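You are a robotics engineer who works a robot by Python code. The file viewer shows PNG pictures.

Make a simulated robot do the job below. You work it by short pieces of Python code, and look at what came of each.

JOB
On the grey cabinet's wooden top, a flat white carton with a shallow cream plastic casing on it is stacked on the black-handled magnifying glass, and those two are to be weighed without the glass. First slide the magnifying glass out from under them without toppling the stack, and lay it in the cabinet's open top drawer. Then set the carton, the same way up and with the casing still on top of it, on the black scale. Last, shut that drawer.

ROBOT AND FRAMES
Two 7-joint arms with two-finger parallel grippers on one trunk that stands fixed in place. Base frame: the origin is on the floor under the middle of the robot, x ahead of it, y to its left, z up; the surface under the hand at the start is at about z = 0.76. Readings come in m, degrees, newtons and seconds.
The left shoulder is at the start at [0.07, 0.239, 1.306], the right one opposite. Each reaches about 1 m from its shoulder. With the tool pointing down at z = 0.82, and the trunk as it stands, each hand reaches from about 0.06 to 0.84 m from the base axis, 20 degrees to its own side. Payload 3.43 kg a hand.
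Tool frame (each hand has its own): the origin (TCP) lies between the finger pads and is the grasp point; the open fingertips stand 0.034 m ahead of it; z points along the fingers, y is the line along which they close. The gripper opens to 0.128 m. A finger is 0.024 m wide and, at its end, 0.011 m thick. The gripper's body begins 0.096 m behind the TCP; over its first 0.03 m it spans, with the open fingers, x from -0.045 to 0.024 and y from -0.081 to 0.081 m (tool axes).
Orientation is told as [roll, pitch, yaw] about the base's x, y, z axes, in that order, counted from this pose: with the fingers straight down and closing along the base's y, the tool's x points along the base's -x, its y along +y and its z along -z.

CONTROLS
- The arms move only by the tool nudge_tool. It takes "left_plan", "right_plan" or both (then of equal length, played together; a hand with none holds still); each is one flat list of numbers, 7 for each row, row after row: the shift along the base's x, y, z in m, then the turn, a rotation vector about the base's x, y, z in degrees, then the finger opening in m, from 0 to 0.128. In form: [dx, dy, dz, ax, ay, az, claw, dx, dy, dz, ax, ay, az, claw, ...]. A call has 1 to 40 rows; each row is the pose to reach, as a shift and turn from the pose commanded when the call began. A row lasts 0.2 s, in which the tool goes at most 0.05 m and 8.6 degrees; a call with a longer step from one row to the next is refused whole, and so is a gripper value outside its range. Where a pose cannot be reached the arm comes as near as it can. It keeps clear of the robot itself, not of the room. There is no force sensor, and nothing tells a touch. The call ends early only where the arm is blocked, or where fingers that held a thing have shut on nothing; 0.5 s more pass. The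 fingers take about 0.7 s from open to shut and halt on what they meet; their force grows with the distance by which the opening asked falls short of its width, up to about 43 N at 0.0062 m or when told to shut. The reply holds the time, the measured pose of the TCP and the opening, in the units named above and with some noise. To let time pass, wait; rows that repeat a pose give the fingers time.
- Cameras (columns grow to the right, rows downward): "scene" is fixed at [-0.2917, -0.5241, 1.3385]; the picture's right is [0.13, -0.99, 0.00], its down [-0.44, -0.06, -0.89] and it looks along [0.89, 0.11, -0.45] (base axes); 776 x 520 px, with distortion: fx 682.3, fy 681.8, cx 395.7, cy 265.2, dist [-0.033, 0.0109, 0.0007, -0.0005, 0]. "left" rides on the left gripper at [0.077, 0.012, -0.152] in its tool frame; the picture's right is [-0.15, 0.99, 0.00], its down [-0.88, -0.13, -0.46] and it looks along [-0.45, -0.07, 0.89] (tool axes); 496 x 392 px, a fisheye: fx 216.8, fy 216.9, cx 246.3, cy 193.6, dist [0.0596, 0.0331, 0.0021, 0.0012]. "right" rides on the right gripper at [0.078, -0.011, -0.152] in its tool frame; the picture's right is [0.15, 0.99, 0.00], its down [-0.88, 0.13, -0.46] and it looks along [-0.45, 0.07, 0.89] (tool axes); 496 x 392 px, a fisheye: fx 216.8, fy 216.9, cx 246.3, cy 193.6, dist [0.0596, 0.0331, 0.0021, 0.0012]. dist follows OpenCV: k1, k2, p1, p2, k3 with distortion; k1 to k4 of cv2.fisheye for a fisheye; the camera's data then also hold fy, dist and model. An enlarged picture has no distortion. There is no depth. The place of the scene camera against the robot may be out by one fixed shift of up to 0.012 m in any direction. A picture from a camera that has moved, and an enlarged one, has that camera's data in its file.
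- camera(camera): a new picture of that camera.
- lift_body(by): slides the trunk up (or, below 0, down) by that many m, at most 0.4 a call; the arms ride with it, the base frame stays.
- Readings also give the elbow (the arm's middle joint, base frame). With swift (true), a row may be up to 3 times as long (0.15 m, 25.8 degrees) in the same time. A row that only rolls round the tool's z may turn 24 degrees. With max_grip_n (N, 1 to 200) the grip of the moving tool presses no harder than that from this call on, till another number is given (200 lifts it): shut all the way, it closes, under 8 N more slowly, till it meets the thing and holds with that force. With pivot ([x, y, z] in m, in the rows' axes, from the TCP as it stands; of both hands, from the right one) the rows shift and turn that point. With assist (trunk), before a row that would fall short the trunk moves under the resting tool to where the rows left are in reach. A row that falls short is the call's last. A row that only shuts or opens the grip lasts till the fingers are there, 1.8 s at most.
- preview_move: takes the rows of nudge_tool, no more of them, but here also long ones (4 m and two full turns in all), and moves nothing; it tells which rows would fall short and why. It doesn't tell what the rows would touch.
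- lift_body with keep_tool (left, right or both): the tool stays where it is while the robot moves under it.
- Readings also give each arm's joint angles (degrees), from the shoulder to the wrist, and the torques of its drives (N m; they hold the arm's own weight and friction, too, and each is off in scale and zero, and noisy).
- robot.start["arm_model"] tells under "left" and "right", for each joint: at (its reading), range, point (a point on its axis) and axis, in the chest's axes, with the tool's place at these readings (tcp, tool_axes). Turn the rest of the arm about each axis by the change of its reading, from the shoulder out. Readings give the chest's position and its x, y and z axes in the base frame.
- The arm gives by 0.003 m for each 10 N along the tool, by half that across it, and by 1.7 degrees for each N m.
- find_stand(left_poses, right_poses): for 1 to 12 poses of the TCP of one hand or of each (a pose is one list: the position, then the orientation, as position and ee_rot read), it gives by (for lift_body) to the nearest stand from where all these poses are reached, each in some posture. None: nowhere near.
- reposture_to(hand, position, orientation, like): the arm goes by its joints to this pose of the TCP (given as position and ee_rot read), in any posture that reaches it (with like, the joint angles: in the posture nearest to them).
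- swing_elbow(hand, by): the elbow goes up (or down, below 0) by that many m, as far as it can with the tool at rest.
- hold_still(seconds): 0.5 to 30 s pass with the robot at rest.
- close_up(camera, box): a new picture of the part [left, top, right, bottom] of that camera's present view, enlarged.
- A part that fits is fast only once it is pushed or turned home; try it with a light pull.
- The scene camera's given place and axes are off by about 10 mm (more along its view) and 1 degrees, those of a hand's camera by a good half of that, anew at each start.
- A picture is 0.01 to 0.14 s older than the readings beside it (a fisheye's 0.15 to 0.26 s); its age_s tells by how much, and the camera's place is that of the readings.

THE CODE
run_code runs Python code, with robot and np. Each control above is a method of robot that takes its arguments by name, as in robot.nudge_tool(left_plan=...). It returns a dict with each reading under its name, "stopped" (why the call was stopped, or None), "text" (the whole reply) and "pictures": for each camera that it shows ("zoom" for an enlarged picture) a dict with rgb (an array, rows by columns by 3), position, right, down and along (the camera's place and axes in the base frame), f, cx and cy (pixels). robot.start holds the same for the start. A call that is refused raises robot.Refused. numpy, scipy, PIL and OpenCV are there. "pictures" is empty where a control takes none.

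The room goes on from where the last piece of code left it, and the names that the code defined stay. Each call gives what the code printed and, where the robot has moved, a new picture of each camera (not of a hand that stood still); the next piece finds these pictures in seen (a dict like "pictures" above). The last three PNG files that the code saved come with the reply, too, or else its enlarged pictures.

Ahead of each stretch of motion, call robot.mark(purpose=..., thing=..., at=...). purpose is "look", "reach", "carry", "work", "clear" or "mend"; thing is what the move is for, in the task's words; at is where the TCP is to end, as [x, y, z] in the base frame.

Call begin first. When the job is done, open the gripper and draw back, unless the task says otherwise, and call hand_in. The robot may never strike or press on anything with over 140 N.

Request:
begin()

```text
The code runs in /workdir/runs/start0.
clock: 0.0
left_position: [0.6913, -0.0574, 1.1194]
left_ee_rot: [-0.1, 0.1, 0.0]
left_opening: 0.128
left_joint angles: [97.2, 2.5, -94.2, 64.2, -81.9, 89.5, -118.6]
left_joint torques: [32.57, 3.9, 8.6, 0.29, -0.56, -0.18, -0.5]
left_elbow: [0.4972, 0.2255, 1.358]
right_position: [0.3806, -0.5568, 1.1442]
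right_ee_rot: [0.2, 0.2, 0.1]
right_opening: 0.1276
right_joint angles: [31.9, 101.7, -27.7, 120.1, 100.8, -89.0, 24.2]
right_joint torques: [6.37, 24.0, 10.72, -2.72, 0.03, 0.0, 0.13]
right_elbow: [0.0544, -0.6627, 1.3857]
trunk travel left (down, up): [-0.786, 0.154]
chest position: [0.0043, -0.004, 1.3054]
chest axes: [[1.0, -0.0002, -0.0035], [0.0002, 1.0, 0.0023], [0.0035, -0.0023, 1.0]]
at 0 s; pictures: scene, right, left
```

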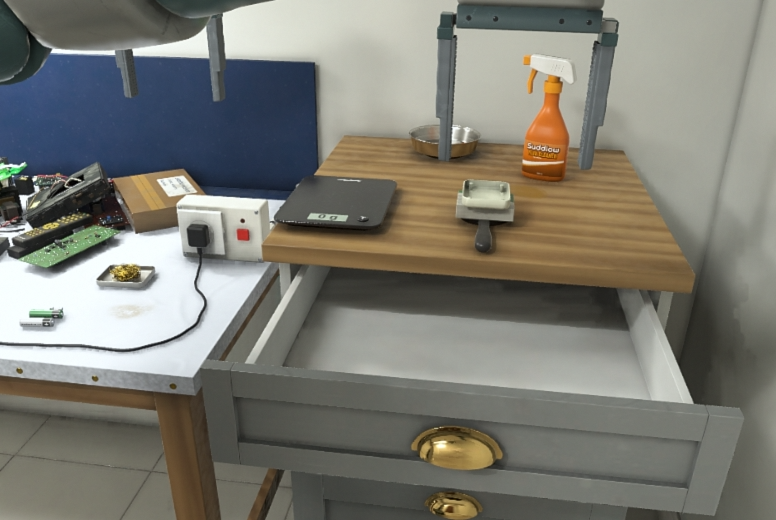

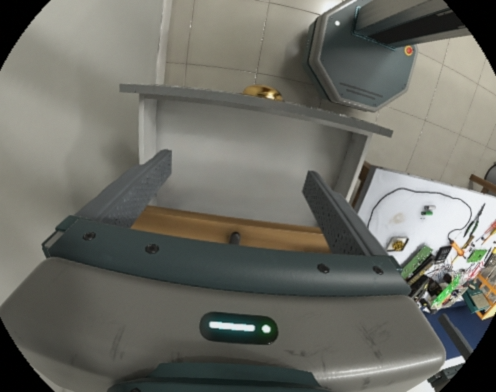

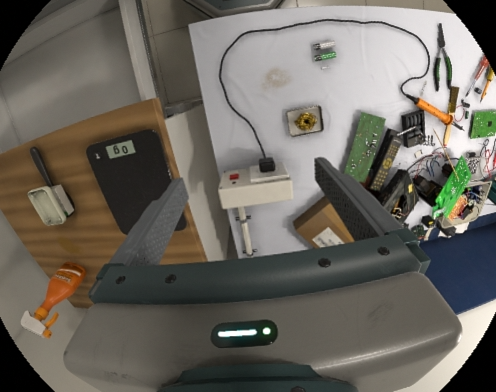

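```python
import numpy as np, cv2, json
from PIL import Image
S=robot.start
print(S.keys())
for k,v in S['pictures'].items():
    print(k,{a:(b if a!='rgb' else b.shape) for a,b in v.items()})
print(S['arm_model'])
z1=robot.close_up(camera='scene',box=[430,160,550,270])
print({a:(b if a!='rgb' else b.shape) for a,b in z1['pictures']['zoom'].items()})
z2=robot.close_up(camera='left',box=[5,135,105,235])
z3=robot.close_up(camera='scene',box=[260,150,420,270])
```

```text
dict_keys(['stopped', 'text', 'clock', 'left_position', 'left_ee_rot', 'left_opening', 'left_joint angles', 'left_joint torques', 'left_elbow', 'right_position', 'right_ee_rot', 'right_opening', 'right_joint angles', 'right_joint torques', 'right_elbow', 'trunk travel left (down, up)', 'chest position', 'chest axes', 'pictures', 'arm_model'])
scene {'position': array([-0.2917, -0.5241,  1.3385]), 'right': array([ 0.1258, -0.9921,  0.    ]), 'down': array([-0.4449, -0.0564, -0.8938]), 'along': array([ 0.8867,  0.1124, -0.4485]), 'f': 682.3, 'cx': 395.7, 'cy': 265.2, 'fy': 681.8, 'dist': array([-0.033 ,  0.0109,  0.0007, -0.0005,  0.    ]), 'model': 'radial', 'age_s': 0.044, 'rgb': (520, 776, 3)}
right {'position': array([ 0.3029, -0.5683,  1.297 ]), 'right': array([-0.1458,  0.9893,  0.0018]), 'down': array([0.8814, 0.1291, 0.4545]), 'along': array([ 0.4494,  0.0679, -0.8907]), 'f': 216.8, 'cx': 246.3, 'cy': 193.6, 'fy': 216.9, 'dist': array([0.0596, 0.0331, 0.0021, 0.0012]), 'model': 'fisheye', 'age_s': 0.208, 'rgb': (392, 496, 3)}
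left {'position': array([ 0.6119, -0.0456,  1.2719]), 'right': array([1.476e-01, 9.890e-01, 2.000e-04]), 'down': array([ 0.8811, -0.1316,  0.4543]), 'along': array([ 0.4494, -0.0669, -0.8909]), 'f': 216.8, 'cx': 246.3, 'cy': 193.6, 'fy': 216.9, 'dist': array([0.0596, 0.0331, 0.0021, 0.0012]), 'model': 'fisheye', 'age_s': 0.255, 'rgb': (392, 496, 3)}
{'left': {'at': [97.17, 2.52, -94.21, 64.23, -81.9, 89.49, -118.61], 'range': [[-66.0, 170.0], [-23.0, 147.0], [-147.0, 147.0], [2.0, 144.0], [-164.0, 164.0], [-115.0, 115.0], [-172.0, 172.0]], 'point': [[0.0655, 0.1664, 0.0002], [0.0655, 0.2425, 0.0], [0.1928, 0.2482, 0.0165], [0.4916, 0.229, 0.0528], [0.5715, 0.1498, 0.0571], [0.6811, -0.0512, 0.0565], [0.6814, -0.0514, 0.0015]], 'axis': [[0.0, -1.0, 0.0023], [-0.1283, 0.0023, 0.9917], [-0.9908, -0.0443, -0.128], [0.1247, 0.0711, -0.9896], [-0.4785, 0.8781, 0.0028], [0.8781, 0.4784, 0.0027], [-0.0054, 0.0041, 1.0]], 'slides': [False, False, False, False, False, False, False], 'tcp': [0.6823, -0.0521, -0.1795], 'tool_axes': [[-1.0, 0.0005, -0.0054], [0.0005, 1.0, -0.0041], [0.0054, -0.0041, -1.0]]}, 'right': {'at': [31.87, 101.73, -27.71, 120.09, 100.84, -88.96, 24.16], 'range': [[-66.0, 170.0], [-23.0, 147.0], [-147.0, 147.0], [2.0, 144.0], [-164.0, 164.0], [-115.0, 115.0], [-172.0, 172.0]], 'point': [[0.0655, -0.1602, 0.001], [0.0655, -0.2364, 0.0011], [0.0516, -0.3622, 0.0236], [0.0516, -0.6587, 0.0787], [0.163, -0.6439, 0.0835], [0.3719, -0.5502, 0.0802], [0.3722, -0.5504, 0.0252]], 'axis': [[0.0, -1.0, 0.0023], [-0.8474, -0.0012, -0.531], [-0.108, -0.9787, 0.1746], [-0.0662, 0.1823, 0.981], [0.9124, 0.4091, -0.0144], [0.4092, -0.9124, 0.0055], [0.0057, -0.0035, -1.0]], 'slides': [False, False, False, False, False, False, False], 'tcp': [0.3732, -0.5511, -0.1558], 'tool_axes':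 [[-1.0, 0.0002, -0.0057], [0.0002, 1.0, -0.0035], [0.0057, -0.0035, -1.0]]}}
{'position': array([-0.2917, -0.5241,  1.3385]), 'right': array([ 0.1258, -0.9921,  0.    ]), 'down': array([-0.4449, -0.0564, -0.8938]), 'along': array([ 0.8867,  0.1124, -0.4485]), 'f': 3211.5, 'cx': -57.3, 'cy': 496.9, 'age_s': 0.044, 'rgb': (519, 776, 3)}
at 0 s; pictures: 002_zoom.png, 003_zoom.png, 004_zoom.png
```

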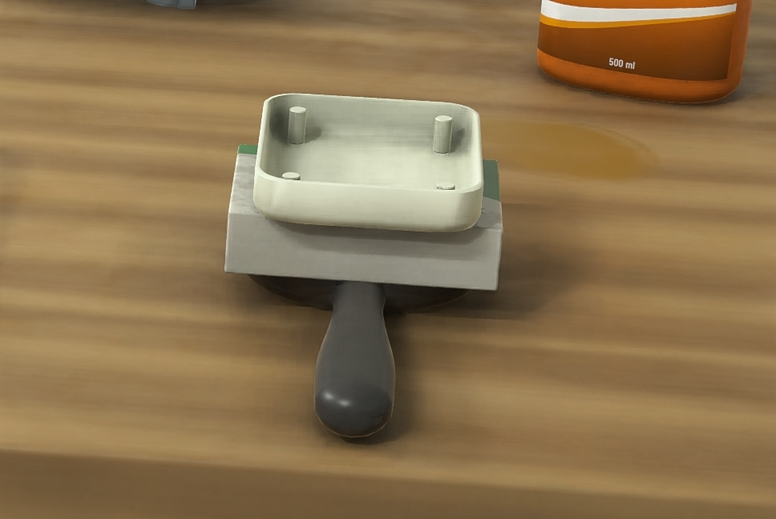

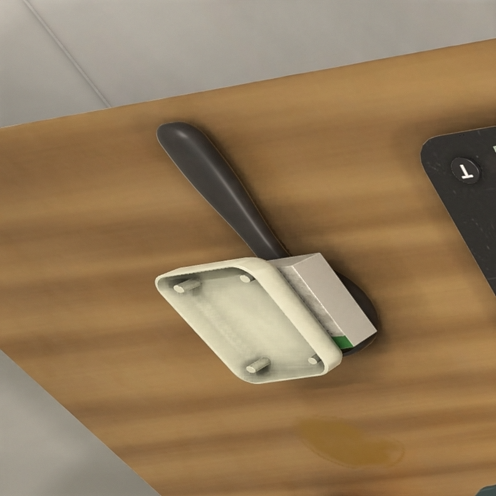

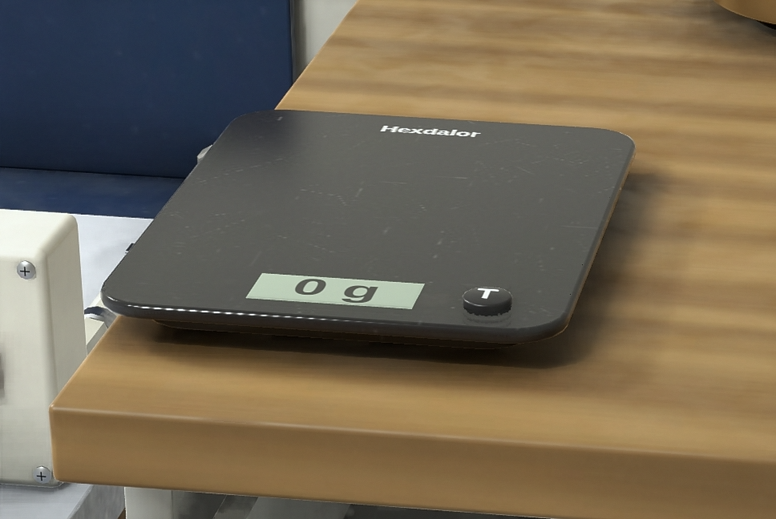

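```python
def ray(p,u,v):
    m=p.get('model')
    K=np.array([[p['f'],0,p['cx']],[0,p.get('fy',p['f']),p['cy']],[0,0,1.]])
    pt=np.array([[[u,v]]],float)
    if m=='fisheye':
        x,y=cv2.fisheye.undistortPoints(pt,K,np.array(p['dist'],float))[0,0]
    elif m=='radial':
        x,y=cv2.undistortPoints(pt,K,np.array(p['dist'],float))[0,0]
    else:
        x,y=(u-p['cx'])/p['f'],(v-p['cy'])/p['f']
    d=x*np.array(p['right'])+y*np.array(p['down'])+np.array(p['along'])
    return np.array(p['position'],float),d/np.linalg.norm(d)
def proj(p,X):
    X=np.atleast_2d(np.array(X,float))-p['position']
    c=np.stack([X@p['right'],X@p['down'],X@p['along']],1)
    K=np.array([[p['f'],0,p['cx']],[0,p.get('fy',p['f']),p['cy']],[0,0,1.]])
    m=p.get('model')
    if m=='fisheye':
        return cv2.fisheye.projectPoints(c[None],np.zeros(3),np.zeros(3),K,np.array(p['dist'],float))[0][0]
    d=np.array(p['dist'],float) if m=='radial' else np.zeros(5)
    return cv2.projectPoints(c,np.zeros(3),np.zeros(3),K,d)[0][:,0]
def tri(*obs):
    A=np.zeros((3,3));b=np.zeros(3);R=[]
    for p,u,v in obs:
        o,d=ray(p,u,v);M=np.eye(3)-np.outer(d,d);A+=M;b+=M@o;R.append((o,M))
    X=np.linalg.solve(A,b)
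    return X.round(4),[round(float(np.linalg.norm(M@(X-o))),4) for o,M in R]
def onz(p,u,v,z):
    o,d=ray(p,u,v);return (o+d*(z-o[2])/d[2]).round(4)
P0=S['pictures'];Z1=z1['pictures']['zoom'];Z2=z2['pictures']['zoom'];Z3=z3['pictures']['zoom']
print({a:(b if a!='rgb' else b.shape) for a,b in Z2.items()})
print('handle tip',tri((Z1,353,418),(Z2,170,126)))
print('post FL(+y near)',tri((Z1,290,176),(Z2,244,279)))
print('post FR',tri((Z1,445,187),(Z2,179,289)))
print('post BL',tri((Z1,297,110),(Z2,312,360)))
print('post BR',tri((Z1,443,119),(Z2,251,369)))
print('carton near left bottom',tri((Z1,225,271),(Z2,320,253)))
print('carton near left top',tri((Z1,229,212),(Z2,294,265)))
print('carton far left top',tri((Z1,239,145),(Z2,354,347)))
print('T button',tri((Z3,487,294),(Z2,465,171)))
print('top corner',tri((P0['scene'],263,246),(P0['left'],158,98)))
for n,b in (('a',[70,90,200,250]),):
    z4=robot.close_up(camera='left',box=b)
z5=robot.close_up(camera='right',box=[100,60,400,260])
z6=robot.close_up(camera='scene',box=[390,390,530,490])
```

```text
{'position': array([ 0.6119, -0.0456,  1.2719]), 'right': array([1.476e-01, 9.890e-01, 2.000e-04]), 'down': array([ 0.8811, -0.1316,  0.4543]), 'along': array([ 0.4494, -0.0669, -0.8909]), 'f': 548.4, 'cx': 898.6, 'cy': 280.8, 'age_s': 0.255, 'rgb': (496, 496, 3)}
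handle tip (array([ 0.6157, -0.5334,  0.9092]), [0.0063, 0.0063])
post FL(+y near) (array([ 0.7138, -0.5088,  0.9492]), [0.0076, 0.0076])
post FR (array([ 0.7147, -0.5602,  0.9474]), [0.0075, 0.0075])
post BL (array([ 0.7826, -0.5091,  0.9471]), [0.0083, 0.0083])
post BR (array([ 0.7838, -0.5604,  0.9457]), [0.008, 0.008])
carton near left bottom (array([ 0.7133, -0.4883,  0.9145]), [0.0076, 0.0076])
carton near left top (array([ 0.7139, -0.4884,  0.9348]), [0.0084, 0.0084])
carton far left top (array([ 0.7833, -0.4892,  0.9332]), [0.008, 0.008])
T button (array([ 0.6708, -0.3453,  0.9247]), [0.0074, 0.0074])
top corner (array([ 0.6001, -0.2026,  0.9024]), [0.0084, 0.0084])
at 0 s; pictures: 005_zoom.png, 006_zoom.png, 007_zoom.png
```

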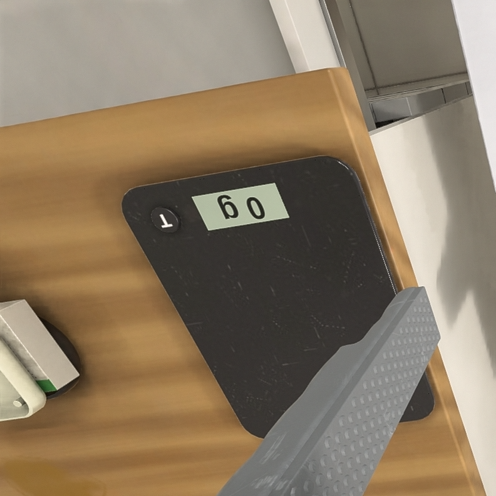

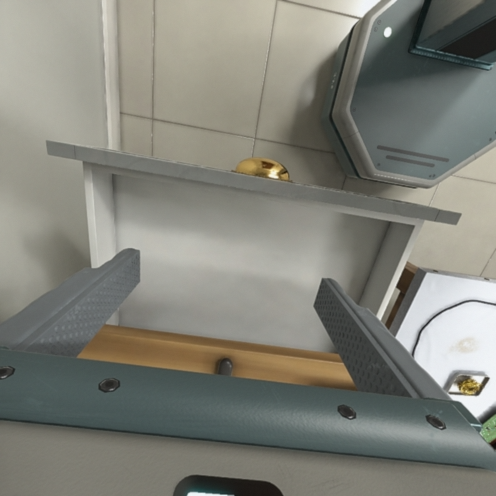

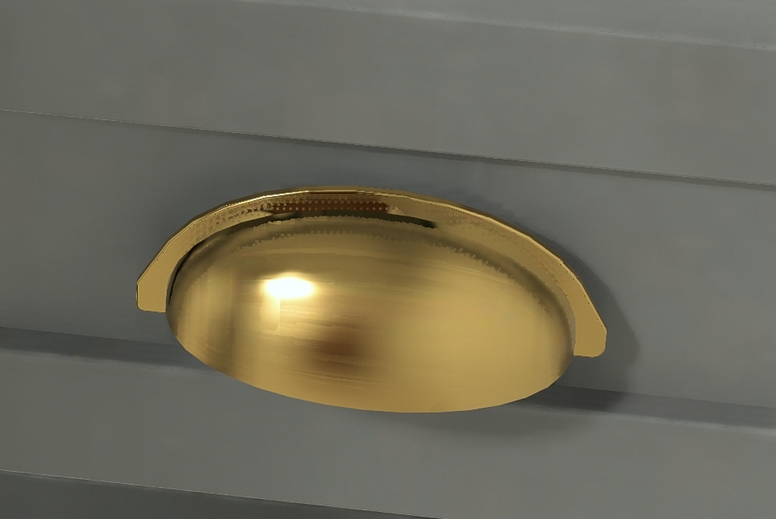

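```python
Z4=z4['pictures']['zoom'];Z5=z5['pictures']['zoom'];Z6=z6['pictures']['zoom']
def cu(c,b): return robot.close_up(camera=c,box=b)['pictures']['zoom']
Za=cu('scene',[420,90,620,200]);Zb=cu('scene',[100,40,240,120]);Zc=cu('right',[140,130,340,230])
```

```text
at 0 s; pictures: 008_zoom.png, 009_zoom.png, 010_zoom.png
```

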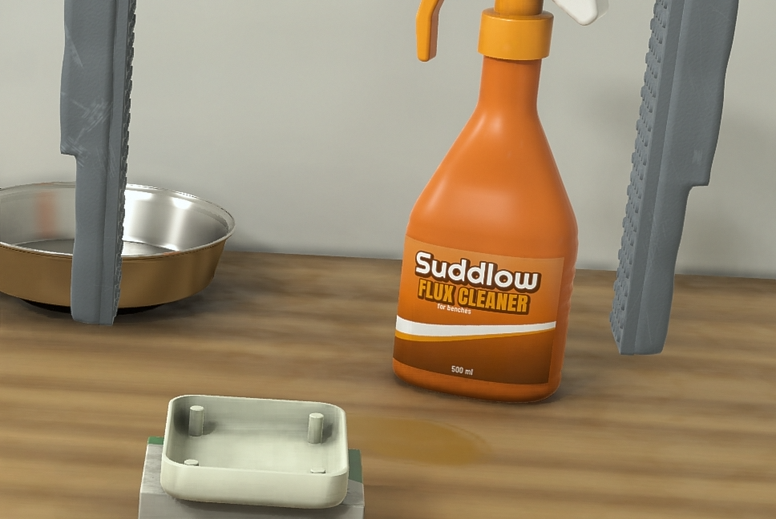

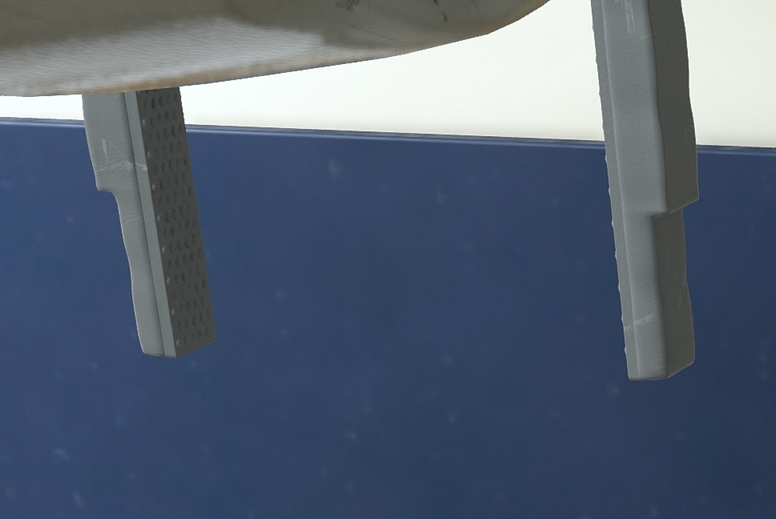

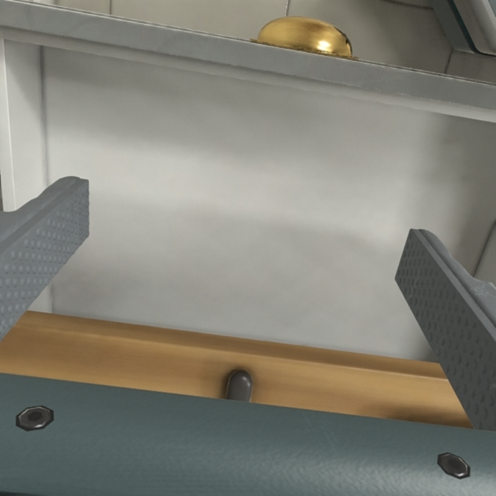

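```python
from scipy.spatial.transform import Rotation as Rot
R0=np.diag([-1.,1,-1])
def Rtool(rpy): return Rot.from_euler('xyz',rpy,degrees=True).as_matrix()@R0
def tp(st,h,p): return np.array(st[h+'_position'])+Rtool(st[h+'_ee_rot'])@np.array(p)
Zd=cu('left',[150,130,350,230])
for nm,Z,h in(('Za',Za,'right'),('Zb',Zb,'left'),('Zc',Zc,'right'),('Zd',Zd,'left')):
    for p in ([.012,.064,.034],[-.012,.064,.034],[.012,-.064,.034],[-.012,-.064,.034]):
        print(nm,p,proj(Z,tp(S,h,p)).round(1))
Ze=cu('scene',[0,220,330,440]);Zf=cu('right',[340,110,496,290])
```

```text
Za [0.012, 0.064, 0.034] [[103.7 376.9]]
Za [-0.012, 0.064, 0.034] [[108.7 348.2]]
Za [0.012, -0.064, 0.034] [[600.8 398.9]]
Za [-0.012, -0.064, 0.034] [[590.8 369. ]]
Zb [0.012, 0.064, 0.034] [[171.9 430.2]]
Zb [-0.012, 0.064, 0.034] [[212.  409.8]]
Zb [0.012, -0.064, 0.034] [[615.2 443.8]]
Zb [-0.012, -0.064, 0.034] [[646.8 422.8]]
Zc [0.012, 0.064, 0.034] [[425.2 239.9]]
Zc [-0.012, 0.064, 0.034] [[408.9 291.4]]
Zc [0.012, -0.064, 0.034] [[106.7 195.6]]
Zc [-0.012, -0.064, 0.034] [[106.8 251.6]]
Zd [0.012, 0.064, 0.034] [[395.1 199.6]]
Zd [-0.012, 0.064, 0.034] [[395.4 255.3]]
Zd [0.012, -0.064, 0.034] [[ 77.6 244.7]]
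Zd [-0.012, -0.064, 0.034] [[ 94.1 295.9]]
at 0 s; pictures: 011_zoom.png, 012_zoom.png, 013_zoom.png
```

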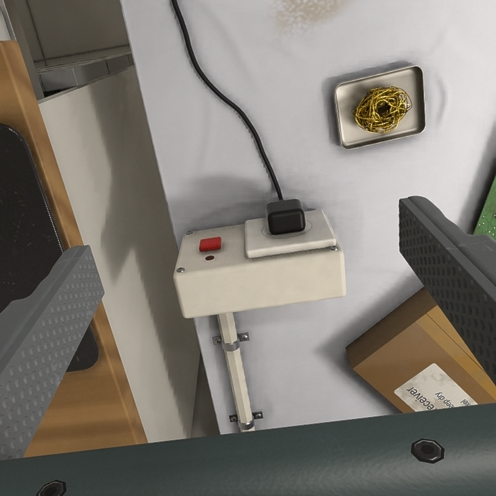

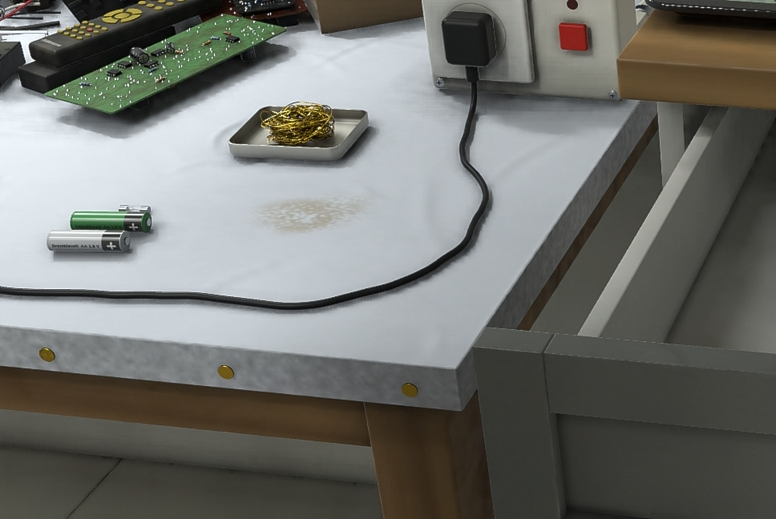

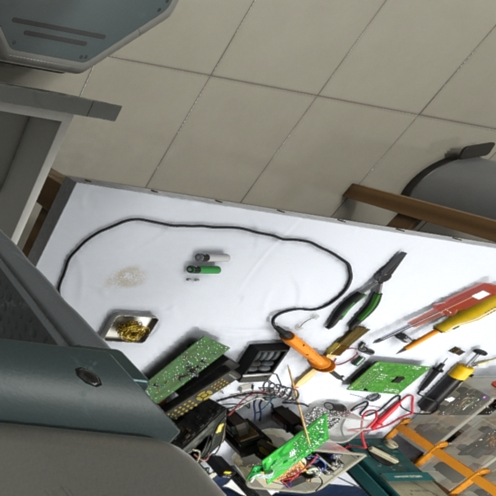

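```python
Zg=cu('left',[170,0,370,200]);Zh=cu('scene',[560,240,776,460]);Zi=cu('left',[20,0,200,180])
```

```text
at 0 s; pictures: 014_zoom.png, 015_zoom.png, 016_zoom.png
```

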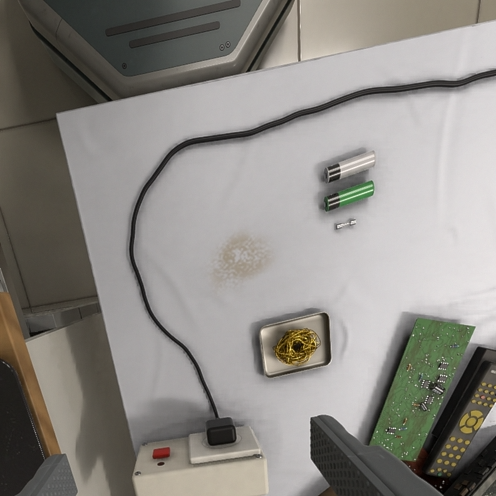

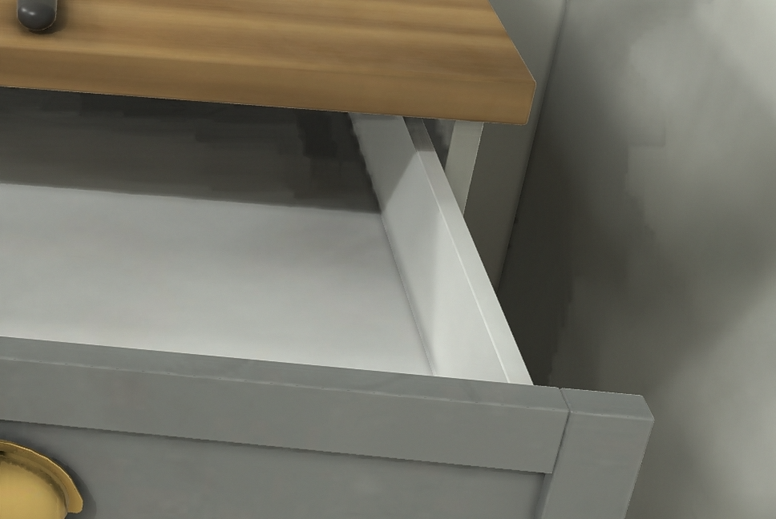

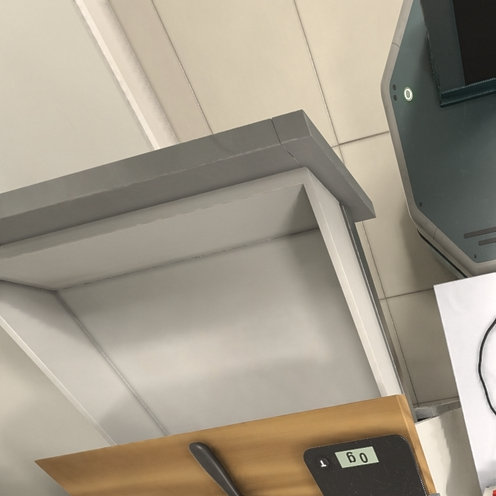

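```python
from scipy.optimize import least_squares
def tag(p,c): p['cam']=c; return p
for p in (Z1,Z3,Z6,Za,Zb,Ze,Zh,P0['scene']): tag(p,'scene')
for p in (Z2,Z4,Zd,Zg,Zi,P0['left']): tag(p,'left')
for p in (Z5,Zc,Zf,P0['right']): tag(p,'right')
known=[]
def kn(Z,st,h,p,uv): known.append((Z,tp(st,h,p),uv))
A_,B_,C_,D_=[.012,.064,.034],[-.012,.064,.034],[.012,-.064,.034],[-.012,-.064,.034]
kn(Za,S,'right',A_,(113,324));kn(Za,S,'right',C_,(620,354));kn(Za,S,'right',D_,(610,326))
kn(Zb,S,'left',A_,(176,357));kn(Zb,S,'left',B_,(217,339));kn(Zb,S,'left',C_,(628,379))
for p,uv in zip((A_,B_,C_,D_),((411,229),(395,279),(89,180),(89,236))): kn(Zc,S,'right',p,uv)
for p,uv in zip((A_,B_,C_,D_),((400,199),(400,252),(88,245),(104,293))): kn(Zd,S,'left',p,uv)
LM={'postFL':[(Z1,290,176),(Z2,244,279)],'postFR':[(Z1,445,187),(Z2,179,289)],'postBL':[(Z1,297,110),(Z2,312,360)],'postBR':[(Z1,443,119),(Z2,251,369)],
'cNLb':[(Z1,225,271),(Z2,320,253)],'cNLt':[(Z1,229,212),(Z2,294,265)],'cFLt':[(Z1,239,145),(Z2,354,347)],
'T':[(Z3,487,294),(Z2,465,171),(Z4,165,220)],
'dispFL':[(Z3,246,297),(Z4,276,183)],'dispFR':[(Z3,412,309),(Z4,192,196)],'dispBL':[(Z3,262,273),(Z4,289,217)],'dispBR':[(Z3,425,284),(Z4,208,230)],
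'tablec':[(Ze,457,369),(Zg,57,113),(Zf,77,183)],'fuse':[(Ze,135,209),(Zg,346,224),(Zf,192,279)],
'dFL':[(Ze,475,347),(Zi,302,110),(Zf,122,106)],'dRL':[(Ze,486,328),(Zi,309,137),(Zf,115,121)],
'dFR':[(Zh,654,419),(Z5,46,141)],'dRR':[(Zh,642,396),(Z5,48,154)],
'topR':[(Zh,535,82),(Zi,35,461)],'topL':[(Z3,52,407),(Z4,333,69)]}
CI={'scene':0,'left':1,'right':2}
def corr(p,cal):
    c=cal[CI[p['cam']]*6:][:6]
    M=np.stack([p['right'],p['down'],p['along']],1)
    M2=M@Rot.from_rotvec(c[3:]).as_matrix()
    q=dict(p);q['position']=p['position']+M@c[:3];q['right'],q['down'],q['along']=M2.T
    return q
def BA(LM,known,verbose=True):
    names=list(LM);X0=np.array([tri(*LM[n])[0] for n in names])
    def res(x):
        cal=x[:18];X=x[18:].reshape(-1,3);r=[]
        r+=list(cal[:3]/.01)+list(cal[3:6]/.017)
        for k in (6,12): r+=list(cal[k:k+3]/.004)+list(cal[k+3:k+6]/.008)
        for Z,Xk,uv in known:
            q=corr(Z,cal);dist=np.linalg.norm(Xk-q['position'])
            r+=list((proj(q,Xk)[0]-uv)/Z['f']*dist/(.0012 if Z['cam']=='scene' else .0007))
        for n,Xi in zip(names,X):
            for Z,u,v in LM[n]:
                q=corr(Z,cal);o,d=ray(q,u,v);w=Xi-o
                r+=list(np.cross(d,w/np.linalg.norm(w))/(.0008 if Z['cam']=='scene' else .0025))
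        return np.array(r)
    s=least_squares(res,np.r_[np.zeros(18),X0.ravel()],loss='soft_l1',x_scale=.01)
    cal=s.x[:18];X=dict(zip(names,s.x[18:].reshape(-1,3).round(4)))
    if verbose:
        print('cost',s.cost)
        for k in range(3): print(cal[k*6:k*6+3].round(4),np.degrees(cal[k*6+3:k*6+6]).round(2))
        for n in names: print(n,X[n],tri(*[(corr(Z,cal),u,v) for Z,u,v in LM[n]])[1])
    return cal,X
cal,X=BA(LM,known)
C=lambda p:corr(p,cal)
```

```text
cost 12.592567914554925
[0.0021 0.0154 0.0121] [ 0.22 -0.2  -0.93]
[-0.0019  0.0014 -0.0042] [ 0.09 -0.34  0.24]
[0.0039 0.0048 0.0016] [-0.16  0.67 -0.4 ]
postFL [ 0.7068 -0.5089  0.9475] [0.0005, 0.0005]
postFR [ 0.7072 -0.5592  0.9467] [0.0004, 0.0004]
postBL [ 0.7753 -0.5086  0.946 ] [0.0, 0.0]
postBR [ 0.7759 -0.5587  0.9456] [0.0001, 0.0001]
cNLb [ 0.7066 -0.4894  0.9125] [0.0001, 0.0001]
cNLt [ 0.7072 -0.4895  0.933 ] [0.0005, 0.0005]
cFLt [ 0.7763 -0.4893  0.9317] [0.0001, 0.0001]
T [ 0.6653 -0.3492  0.9185] [0.0003, 0.0, 0.0003]
dispFL [ 0.6536 -0.2644  0.9163] [0.0004, 0.0004]
dispFR [ 0.653  -0.3246  0.9161] [0.0003, 0.0003]
dispBL [ 0.6767 -0.2646  0.9163] [0.0, 0.0]
dispBR [ 0.6768 -0.3246  0.9161] [0.0, 0.0]
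tablec [ 0.4403 -0.1508  0.7592] [0.0005, 0.001, 0.0008]
fuse [0.5793 0.1387 0.7622] [0.0011, 0.0005, 0.0009]
dFL [ 0.3198 -0.2241  0.8661] [0.0003, 0.0004, 0.0005]
dRL [ 0.3364 -0.2236  0.8661] [0.0013, 0.0019, 0.0007]
dFR [ 0.3199 -0.8167  0.8663] [0.0002, 0.0002]
dRR [ 0.335  -0.8159  0.8671] [0.0002, 0.0002]
topR [ 0.5935 -0.8271  0.8967] [0.0003, 0.0003]
topL [ 0.5929 -0.2108  0.8966] [0.0011, 0.0011]
at 0 s; pictures: none, as the robot has not moved
```

```python
print('carton NRb',onz(C(Z1),497,290,.9125),'NRt',onz(C(Z1),502,229,.9325),'FRt',onz(C(Z1),498,161,.9325))
print('carton FLb',onz(C(Z2),377,332,.9125))
print('handle tip',tri((C(Z1),353,415),(C(Z2),172,128),(C(Zc),239,374)))
# drawer floor: right edge
for z in (.70,.72,.74,.76,.78,.80):
    print(z,onz(C(Zh),381,213,z),onz(C(Zh),437,375,z),onz(C(Zi),57,291,z),onz(C(Zi),165,436,z),onz(C(Zi),315,229,z),onz(C(Z5),113,176,z))
print('scale',[onz(C(Z3),u,v,.916) for u,v in ((95,305),(562,333),(245,108),(640,130))])
print('top edge',[onz(C(Z1),u,v,.899) for u,v in ((0,447),(776,505))])
Zj=tag(cu('scene',[450,190,525,260]),'scene');Zk=tag(cu('left',[22,140,82,230]),'left');Zl=tag(cu('left',[35,175,85,228]),'left')
```

```text
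carton NRb [ 0.7052 -0.5789  0.9125] NRt [ 0.709  -0.5788  0.9325] FRt [ 0.7732 -0.5786  0.9325]
carton FLb [ 0.7755 -0.4879  0.9125]
handle tip (array([ 0.6096, -0.5363,  0.9071]), [0.0021, 0.0005, 0.0021])
0.7 [ 0.7617 -0.7987  0.7   ] [ 0.5675 -0.8009  0.7   ] [ 0.3196 -0.8557  0.7   ] [ 0.5811 -0.8666  0.7   ] [ 0.3191 -0.3402  0.7   ] [ 0.3647 -0.7961  0.7   ]
0.72 [ 0.7278 -0.7899  0.72  ] [ 0.5399 -0.792   0.72  ] [ 0.3297 -0.8277  0.72  ] [ 0.5822 -0.8382  0.72  ] [ 0.3292 -0.33    0.72  ] [ 0.3628 -0.7884  0.72  ]
0.74 [ 0.6939 -0.7811  0.74  ] [ 0.5123 -0.7832  0.74  ] [ 0.3398 -0.7996  0.74  ] [ 0.5832 -0.8098  0.74  ] [ 0.3394 -0.3198  0.74  ] [ 0.3609 -0.7806  0.74  ]
0.76 [ 0.66   -0.7722  0.76  ] [ 0.4847 -0.7743  0.76  ] [ 0.3499 -0.7716  0.76  ] [ 0.5842 -0.7813  0.76  ] [ 0.3495 -0.3097  0.76  ] [ 0.3589 -0.7728  0.76  ]
0.78 [ 0.6261 -0.7634  0.78  ] [ 0.457  -0.7654  0.78  ] [ 0.36   -0.7435  0.78  ] [ 0.5853 -0.7529  0.78  ] [ 0.3596 -0.2995  0.78  ] [ 0.357 -0.765  0.78 ]
0.8 [ 0.5922 -0.7546  0.8   ] [ 0.4294 -0.7565  0.8   ] [ 0.3702 -0.7155  0.8   ] [ 0.5863 -0.7245  0.8   ] [ 0.3697 -0.2894  0.8   ] [ 0.3551 -0.7572  0.8   ]
scale [array([ 0.6386, -0.214 ,  0.916 ]), array([ 0.6413, -0.3801,  0.916 ]), array([ 0.8542, -0.2125,  0.916 ]), array([ 0.8554, -0.3787,  0.916 ])]
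top edge [array([ 0.5876, -0.4287,  0.899 ]), array([ 0.5855, -0.6594,  0.899 ])]
at 0 s; pictures: 017_zoom.png, 018_zoom.png, 019_zoom.png
```

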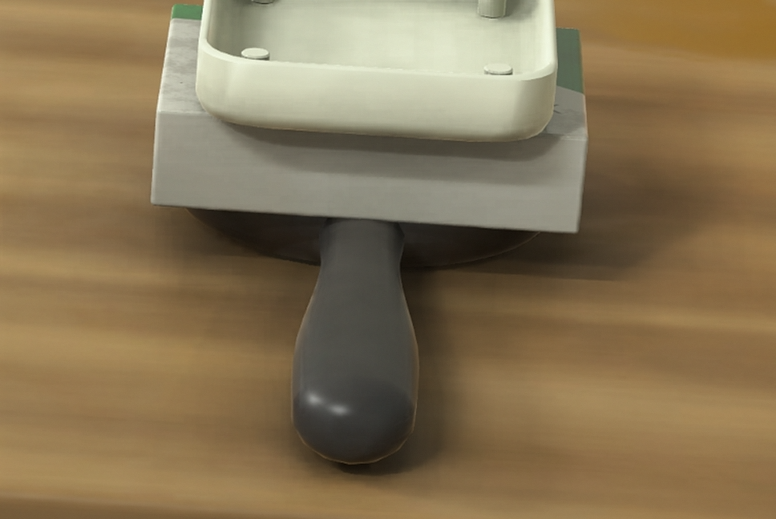

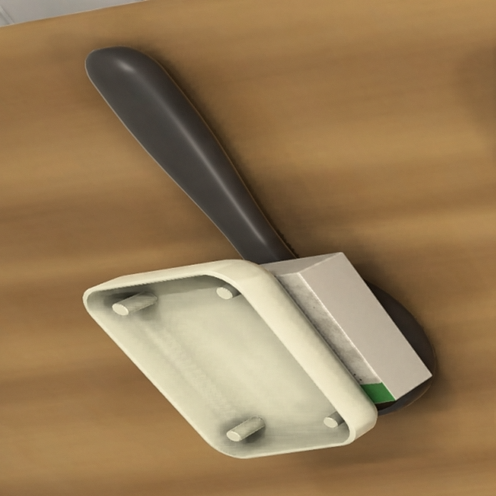

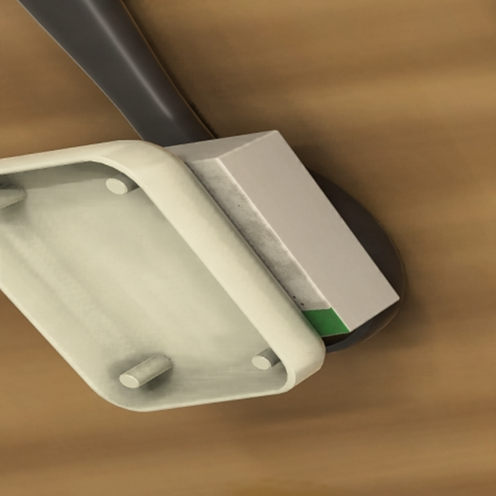

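```python
AM=S['arm_model']
def fk(h,q,chest=None):
    m=AM[h];R=np.eye(3);t=np.zeros(3);pts=[]
    for i in range(7):
        p=np.array(m['point'][i]);a=np.array(m['axis'][i]);a=a/np.linalg.norm(a)
        pts.append(R@p+t)
        Ri=Rot.from_rotvec(a*np.radians(q[i]-m['at'][i])).as_matrix()
        t=R@(p-Ri@p)+t;R=R@Ri
    c=np.array(S['chest position']) if chest is None else np.array(chest);A=np.array(S['chest axes']).T
    return c+A@(R@np.array(m['tcp'])+t),A@R@np.array(m['tool_axes']).T,[c+A@p for p in pts]
print(fk('left',S['left_joint angles'])[0])
from scipy.optimize import minimize
rg=np.array(AM['left']['range'])
for x in (.4,.45,.5,.55,.6,.65,.7,.74):
    s=minimize(lambda q:fk('left',q*100)[2][5][1]+200*(fk('left',q*100)[2][5][0]-x)**2,np.array(S['left_joint angles'])/100,bounds=rg/100)
    p=fk('left',s.x*100)[2];print(x,(s.x*100).round(0)[:4],'wrist',p[5].round(3),'elbow',p[3].round(3))
def Raz(az,pitch,roll=0):
    # tool z at azimuth az, pitch below horizontal; tool x (camera side) up
    a,t=np.radians([az,pitch]);z=np.array([np.cos(t)*np.cos(a),np.cos(t)*np.sin(a),-np.sin(t)])
    x=np.array([np.sin(t)*np.cos(a),np.sin(t)*np.sin(a),np.cos(t)])
    return np.stack([x,np.cross(z,x),z],1)@Rot.from_euler('z',roll,degrees=True).as_matrix()
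def rpy(R): return Rot.from_matrix(R@R0.T).as_euler('xyz',degrees=True)
for tip,az,pt in (((.741,-.489,.927),-63,22),((.72,-.46,.927),-65,22),((.70,-.44,.927),-90,22),((.62,-.534,.925),-73,20),((.70,-.534,.925),-67,20),((.68,-.49,.925),-67,20)):
    R=Raz(az,pt);p=np.array(tip)-.034*R[:,2]
    print(tip,az,robot.find_stand(left_poses=[list(p)+list(rpy(R))])['text'])
```

```text
[ 0.68608442 -0.05595429  1.1237826 ]
0.4 [170. -23. 147. 123.] wrist [0.401 0.299 1.574] elbow [0.166 0.087 1.696]
0.45 [148. -23. 147.   2.] wrist [ 0.45  -0.055  1.903] elbow [0.304 0.087 1.633]
0.5 [ 110.  -22. -109.   70.] wrist [ 0.499 -0.271  1.344] elbow [0.437 0.051 1.426]
0.55 [ 90. -23. -90.  56.] wrist [ 0.549 -0.283  1.306] elbow [0.451 0.041 1.306]
0.6 [ 90. -23. -90.  47.] wrist [ 0.599 -0.263  1.306] elbow [0.451 0.041 1.306]
0.65 [ 90. -23. -90.  37.] wrist [ 0.648 -0.234  1.306] elbow [0.451 0.041 1.306]
0.7 [ 90. -23. -90.  26.] wrist [ 0.697 -0.191  1.306] elbow [0.451 0.041 1.306]
0.74 [ 90. -23. -90.  15.] wrist [ 0.736 -0.142  1.306] elbow [0.451 0.041 1.306]
(0.741, -0.489, 0.927) -63 by: None
(0.72, -0.46, 0.927) -65 by: -0.2
(0.7, -0.44, 0.927) -90 by: None
(0.62, -0.534, 0.925) -73 by: None
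(0.7, -0.534, 0.925) -67 by: None
(0.68, -0.49, 0.925) -67 by: -0.2
at 0 s; pictures: scene
```

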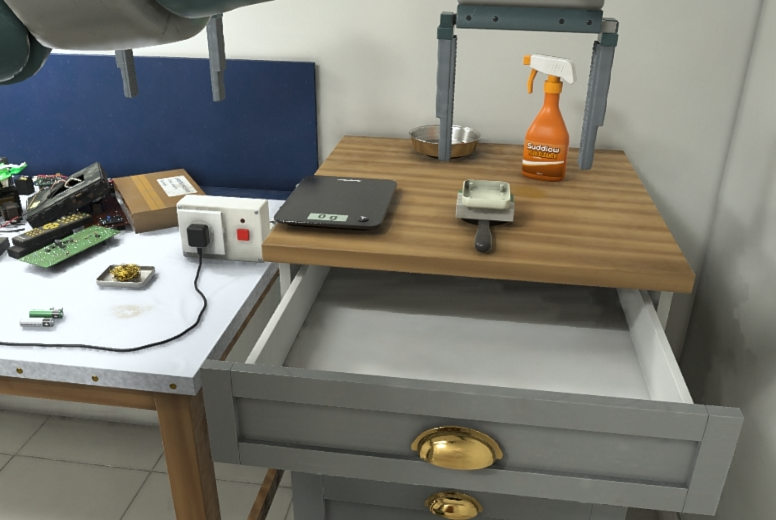

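```python
def ony(p,u,v,y):
    o,d=ray(p,u,v);return (o+d*(y-o[1])/d[1]).round(4)
def onx(p,u,v,x):
    o,d=ray(p,u,v);return (o+d*(x-o[0])/d[0]).round(4)
im=Zj['rgb'].astype(int)
for v in range(230,465,15):
    row=im[v,270:440];m=np.where((row[:,0]-row[:,2])<12)[0]
    if len(m): 
        a,b=onz(C(Zj),270+m[0],v,.907),onz(C(Zj),270+m[-1],v,.907);print(v,a,b,'w',round(a[1]-b[1],4),'c',round((a[1]+b[1])/2,4))
# side silhouette from the left camera
im=Zk['rgb'].astype(int)
for x in np.arange(.598,.70,.006):
    zs=np.arange(.88,.935,.0002);uv=proj(C(Zk),np.c_[np.full_like(zs,x),np.full_like(zs,-.535),zs]).round().astype(int)
    px=im[uv[:,1],uv[:,0]];m=np.where((px[:,0]-px[:,2])<22)[0]
    if len(m): print(round(x,3),zs[m[0]].round(4),zs[m[-1]].round(4),'mid',((zs[m[0]]+zs[m[-1]])/2).round(4),'thick',((zs[m[-1]]-zs[m[0]])*np.cos(np.arctan2(.365,.49))).round(4))
print('casing rim',[onz(C(Z1),u,v,.948) for u,v in ((259,135),(482,150),(370,190),(375,97))])
print('casing rim L',[onz(C(Zk),u,v,.948) for u,v in ((292,350),(148,378),(160,278),(290,453))])
print('wall',onz(C(Z5),120,100,0),'bottle',onz(C(P0['scene']),544,180,.898))
Zm=tag(cu('scene',[250,225,330,280]),'scene');Zn=tag(cu('left',[135,85,185,135]),'left')
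```

```text
230 [ 0.71   -0.5199  0.907 ] [ 0.7151 -0.5502  0.907 ] w 0.0303 c -0.535
245 [ 0.7024 -0.5241  0.907 ] [ 0.7068 -0.5502  0.907 ] w 0.0261 c -0.5372
260 [ 0.6945 -0.5258  0.907 ] [ 0.6981 -0.5467  0.907 ] w 0.0209 c -0.5362
275 [ 0.6865 -0.526   0.907 ] [ 0.6892 -0.5421  0.907 ] w 0.0161 c -0.534
290 [ 0.6785 -0.5258  0.907 ] [ 0.6812 -0.542   0.907 ] w 0.0162 c -0.5339
305 [ 0.6707 -0.5256  0.907 ] [ 0.6735 -0.5423  0.907 ] w 0.0167 c -0.5339
320 [ 0.6628 -0.5251  0.907 ] [ 0.6659 -0.5432  0.907 ] w 0.0181 c -0.5342
335 [ 0.6551 -0.5243  0.907 ] [ 0.6583 -0.5437  0.907 ] w 0.0194 c -0.534
350 [ 0.6475 -0.5239  0.907 ] [ 0.6508 -0.544   0.907 ] w 0.0201 c -0.534
365 [ 0.64   -0.5235  0.907 ] [ 0.6434 -0.5439  0.907 ] w 0.0204 c -0.5337
380 [ 0.6326 -0.5234  0.907 ] [ 0.6361 -0.5444  0.907 ] w 0.021 c -0.5339
395 [ 0.6253 -0.5232  0.907 ] [ 0.6289 -0.5445  0.907 ] w 0.0213 c -0.5338
410 [ 0.6182 -0.5233  0.907 ] [ 0.6218 -0.5448  0.907 ] w 0.0215 c -0.534
425 [ 0.6113 -0.5242  0.907 ] [ 0.6146 -0.5441  0.907 ] w 0.0199 c -0.5342
440 [ 0.6047 -0.5266  0.907 ] [ 0.6072 -0.5419  0.907 ] w 0.0153 c -0.5342
0.61 0.8988 0.9164 mid 0.9076 thick 0.0141
0.616 0.895 0.9192 mid 0.9071 thick 0.0194
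0.622 0.8946 0.9196 mid 0.9071 thick 0.02
0.628 0.8944 0.9194 mid 0.9069 thick 0.02
0.634 0.8942 0.9192 mid 0.9067 thick 0.02
0.64 0.894 0.9192 mid 0.9066 thick 0.0202
0.646 0.8942 0.9188 mid 0.9065 thick 0.0197
0.652 0.8946 0.9182 mid 0.9064 thick 0.0189
0.658 0.8946 0.9178 mid 0.9062 thick 0.0186
0.664 0.8954 0.9168 mid 0.9061 thick 0.0172
0.67 0.8958 0.916 mid 0.9059 thick 0.0162
0.676 0.8962 0.9152 mid 0.9057 thick 0.0152
0.682 0.8964 0.9146 mid 0.9055 thick 0.0146
0.688 0.8966 0.9144 mid 0.9055 thick 0.0143
0.694 0.8968 0.9142 mid 0.9055 thick 0.014
casing rim [array([ 0.7422, -0.4969,  0.948 ]), array([ 0.7404, -0.5714,  0.948 ]), array([ 0.6964, -0.535 ,  0.948 ]), array([ 0.7879, -0.5351,  0.948 ])]
casing rim L [array([ 0.7369, -0.4982,  0.948 ]), array([ 0.7403, -0.572 ,  0.948 ]), array([ 0.6961, -0.5306,  0.948 ]), array([ 0.788 , -0.5359,  0.948 ])]
wall [ 0.1644 -1.0305  0.    ] bottle [ 0.9543 -0.6417  0.898 ]
at 0 s; pictures: 027_zoom.png, 028_zoom.png
```

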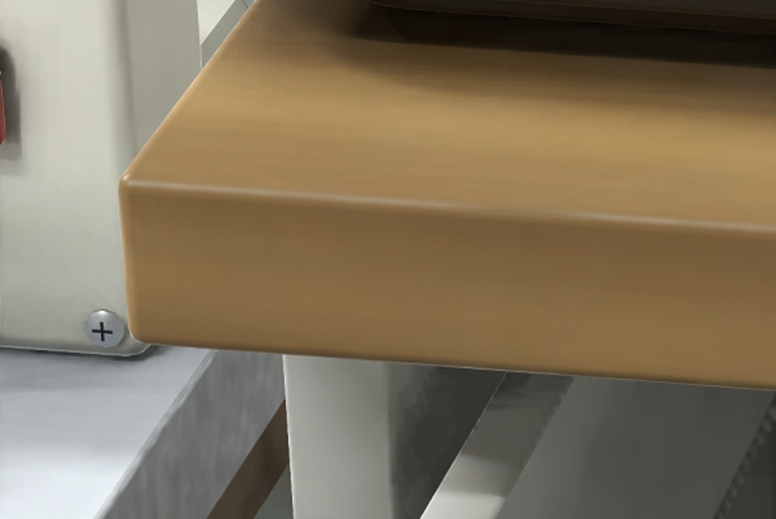

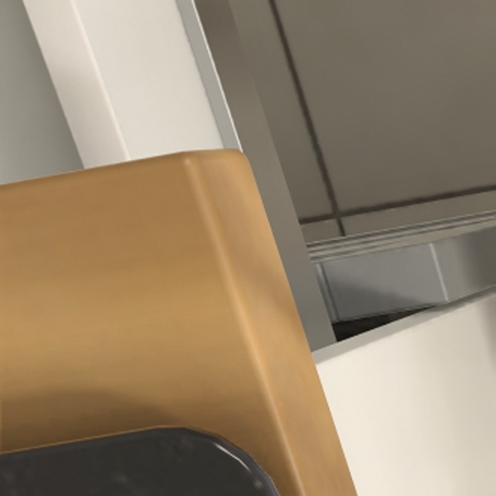

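```python
cmd={h:dict(p=np.array(S[h+'_position'],float),R=R0.copy(),g=.128) for h in('left','right')}
def ease(n):
    t=np.arange(1,n+1)/n;return .35*t+.65*(3*t*t-2*t**3)
def seg(h,p=None,R=None,g=None,n=6,start=None):
    c=start or cmd[h];p=c['p'] if p is None else np.array(p,float);R=c['R'] if R is None else R;g=c['g'] if g is None else g
    rv=Rot.from_matrix(R@c['R'].T).as_rotvec()
    return [dict(p=c['p']+s*(p-c['p']),R=Rot.from_rotvec(s*rv).as_matrix()@c['R'],g=c['g']+s*(g-c['g'])) for s in ease(n)]
def flat(h,path):
    c=cmd[h];o=[]
    for w in path: o+=list(w['p']-c['p'])+list(Rot.from_matrix(w['R']@c['R'].T).as_rotvec(degrees=True))+[min(.128,max(0,w['g']))]
    return [round(float(x),5) for x in o]
def show(r):
    print('stopped',r['stopped'],'t',r.get('clock'),'chest',r.get('chest position'))
    for h in('left','right'):
        print(h,r[h+'_position'],r[h+'_ee_rot'],r[h+'_opening'],'| cmd',cmd[h]['p'].round(4),rpy(cmd[h]['R']).round(1),'| q',r[h+'_joint angles'],'tq',r[h+'_joint torques'],'elbow',r[h+'_elbow'])
def prev(**P): print(robot.preview_move(**{h+'_plan':flat(h,w) for h,w in P.items()})['text'])
def go(left=None,right=None,**kw):
    global last
    P={h:w for h,w in(('left',left),('right',right)) if w}
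    last=robot.nudge_tool(**{h+'_plan':flat(h,w) for h,w in P.items()},**kw)
    for h,w in P.items(): cmd[h]=dict(w[-1])
    show(last)
    if last['stopped']: print(last['text'])
    return last
Rz=lambda a:Rot.from_euler('z',a,degrees=True).as_matrix()
psi=22;RL=Raz(-90+psi,22)
cc=np.array([.725,-.505,0]);tipL=cc+Rz(psi)@[0,.041,0]+[0,0,.9226];pinch=tipL-.034*RL[:,2]
standby=pinch-.05*RL[:,2]+[0,0,.02]
print(pinch,standby,rpy(RL))
pl=seg('left',standby+[0,0,.2],RL,.092,n=20);pr=seg('right',[.63,-.534,1.19],R0,.05,n=20)
prev(left=pl,right=pr)
gp=cc-Rz(psi)@[.105,0,0]+[0,0,.934]
print(robot.find_stand(left_poses=[list(pinch)+list(rpy(RL)),list(pinch+.008*RL[:,2]-[0,0,.014])+list(rpy(RL))],right_poses=[[.636,-.534,.934,0,0,0],list(gp)+[0,0,psi],[.43,-.57,.797,0,0,45],[.725,-.505,.934,0,0,22],[.76,-.296,.955,0,0,0]])['text'])
```

```text
[ 0.69783194 -0.43775669  0.93533662] [ 0.68046548 -0.39477319  0.97406695] [  0.  68. 112.]
every row is in reach
by: None
at 0 s; pictures: scene
```

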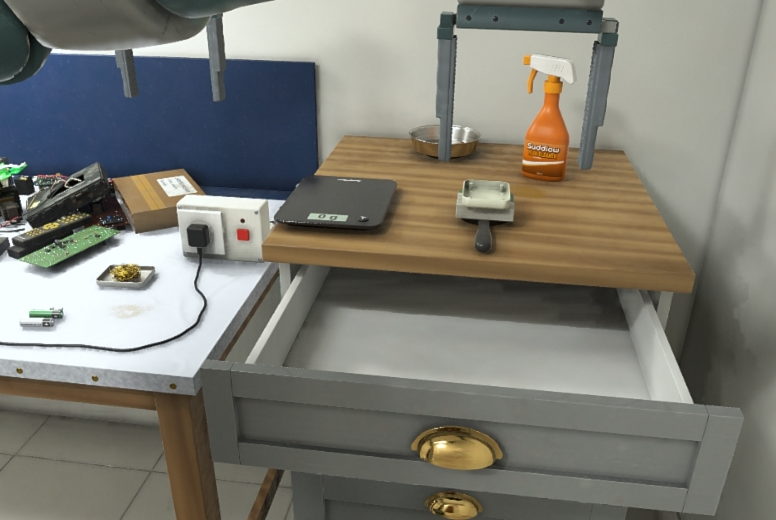

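```python
fs=lambda **k:robot.find_stand(**k)['text']
for d in ([0,0,0],.008*RL[:,2],[0,0,-.014],.008*RL[:,2]-[0,0,.014],.016*RL[:,2]):
    print('L',np.round(d,3),fs(left_poses=[list(pinch+d)+list(rpy(RL))]))
for p in ([.636,-.534,.934,0,0,0],list(gp)+[0,0,psi],[.43,-.57,.797,0,0,45],[.725,-.505,.934,0,0,22],[.76,-.296,.955,0,0,0],[.76,-.296,.99,0,0,22]):
    print('R',np.round(p,3),fs(right_poses=[p]),'| with left',fs(left_poses=[list(pinch)+list(rpy(RL))],right_poses=[p]))
# same relative geometry at the present trunk height
for dz in (.2,.25):
  for ex in (0,.008,.014,.02):
    a=seg('left',standby+[0,0,dz],RL,.092,n=20);b=seg('right',[.63,-.534,.99+dz],R0,.05,n=20)
    a+=seg('left',pinch+ex*RL[:,2]+[0,0,dz],RL,.085,n=6,start=a[-1]);b+=seg('right',gp+[0,0,dz],Rz(psi)@R0,.02,n=6,start=b[-1])
    a+=seg('left',a[-1]['p']-[0,0,.015],n=3,start=a[-1]);b+=seg('right',gp+[-.08,-.05,dz],n=3,start=b[-1])
    print(dz,ex,end=' ');prev(left=a,right=b)
```

```text
L [0 0 0] by: -0.2
L [ 0.003 -0.007 -0.003] by: None
L [ 0.     0.    -0.014] by: -0.3
L [ 0.003 -0.007 -0.017] by: None
L [ 0.006 -0.014 -0.006] by: None
R [ 0.636 -0.534  0.934  0.     0.     0.   ] by: -0.1 | with left by: -0.2
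R [ 0.628 -0.544  0.934  0.     0.    22.   ] by: -0.1 | with left by: -0.2
R [ 0.43  -0.57   0.797  0.     0.    45.   ] by: 0.0 | with left by: -0.2
R [ 0.725 -0.505  0.934  0.     0.    22.   ] by: -0.1 | with left by: -0.2
R [ 0.76  -0.296  0.955  0.     0.     0.   ] by: -0.1 | with left by: -0.2
R [ 0.76  -0.296  0.99   0.     0.    22.   ] by: 0.0 | with left by: -0.2
0.2 0 every row is in reach
0.2 0.008 every row is in reach
0.2 0.014 every row is in reach
0.2 0.02 left hand would fall short: row 28, 29 (row 28: joint 2 at its end (1 is at the shoulder); short by 0.007 m and 0.0 degrees; the last pose is in reach with the trunk moved by -0.05 m; with assist the robot looks for a place from which the rows are in reach)
0.25 0 every row is in reach
0.25 0.008 every row is in reach
0.25 0.014 every row is in reach
0.25 0.02 every row is in reach
at 0 s; pictures: scene
```

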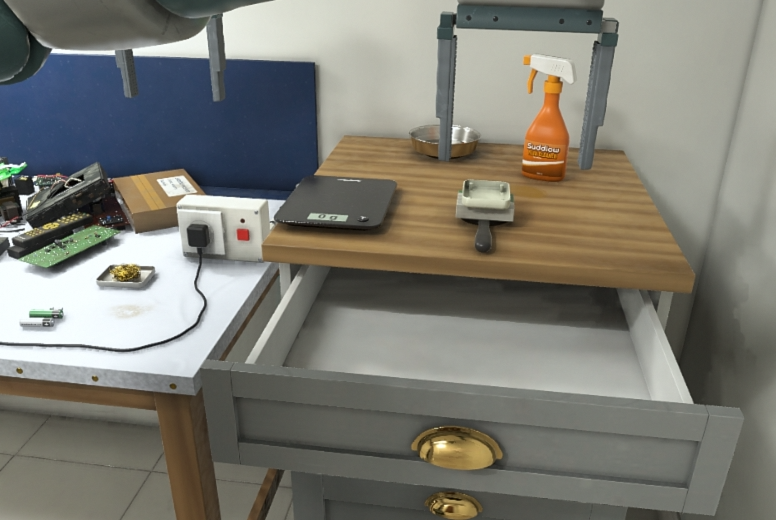

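```python
psi=22;RL=Raz(-90+psi,25);DZ=.22
cc=np.array([.723,-.502,0]);tipL=cc+Rz(psi)@[0,.0415,0]+[0,0,.9226];pinch=tipL-.034*RL[:,2]
standby=pinch-.05*RL[:,2]+[0,0,.02]
pl=seg('left',standby+[0,0,DZ],RL,.092,n=20);pr=seg('right',[.63,-.534,.99+DZ],R0,.05,n=20)
print(max(np.degrees(Rot.from_matrix(b['R']@a['R'].T).magnitude()) for a,b in zip(pl,pl[1:])))
prev(left=pl,right=pr)
robot.mark(purpose='reach',thing='magnifying glass handle (right hand), carton to steady (left hand)',at=[.636,-.534,.934])
r=go(pl,pr)
```

```text
8.176423616211911
every row is in reach
stopped None t 5.7 chest [0.0042, -0.004, 1.3051]
left [0.6767, -0.3921, 1.1994] [-0.3, 64.9, 111.7] 0.0909 | cmd [ 0.6789 -0.3929  1.1981] [  0.  65. 112.] | q [93.1, -10.3, -95.3, 67.4, -108.1, 22.6, 25.3] tq [31.15, 4.0, 8.92, 0.25, -0.79, -1.09, -0.4] elbow [0.4868, 0.128, 1.3256]
right [0.6288, -0.5332, 1.2115] [-0.2, 0.1, 0.0] 0.0501 | cmd [ 0.63  -0.534  1.21 ] [0. 0. 0.] | q [94.5, 59.5, -73.3, 77.3, 87.3, -110.7, 17.5] tq [20.65, -1.81, 9.8, -0.42, -0.03, -0.09, -0.12] elbow [0.3134, -0.5926, 1.3335]
at 6 s; pictures: scene, right, left
```

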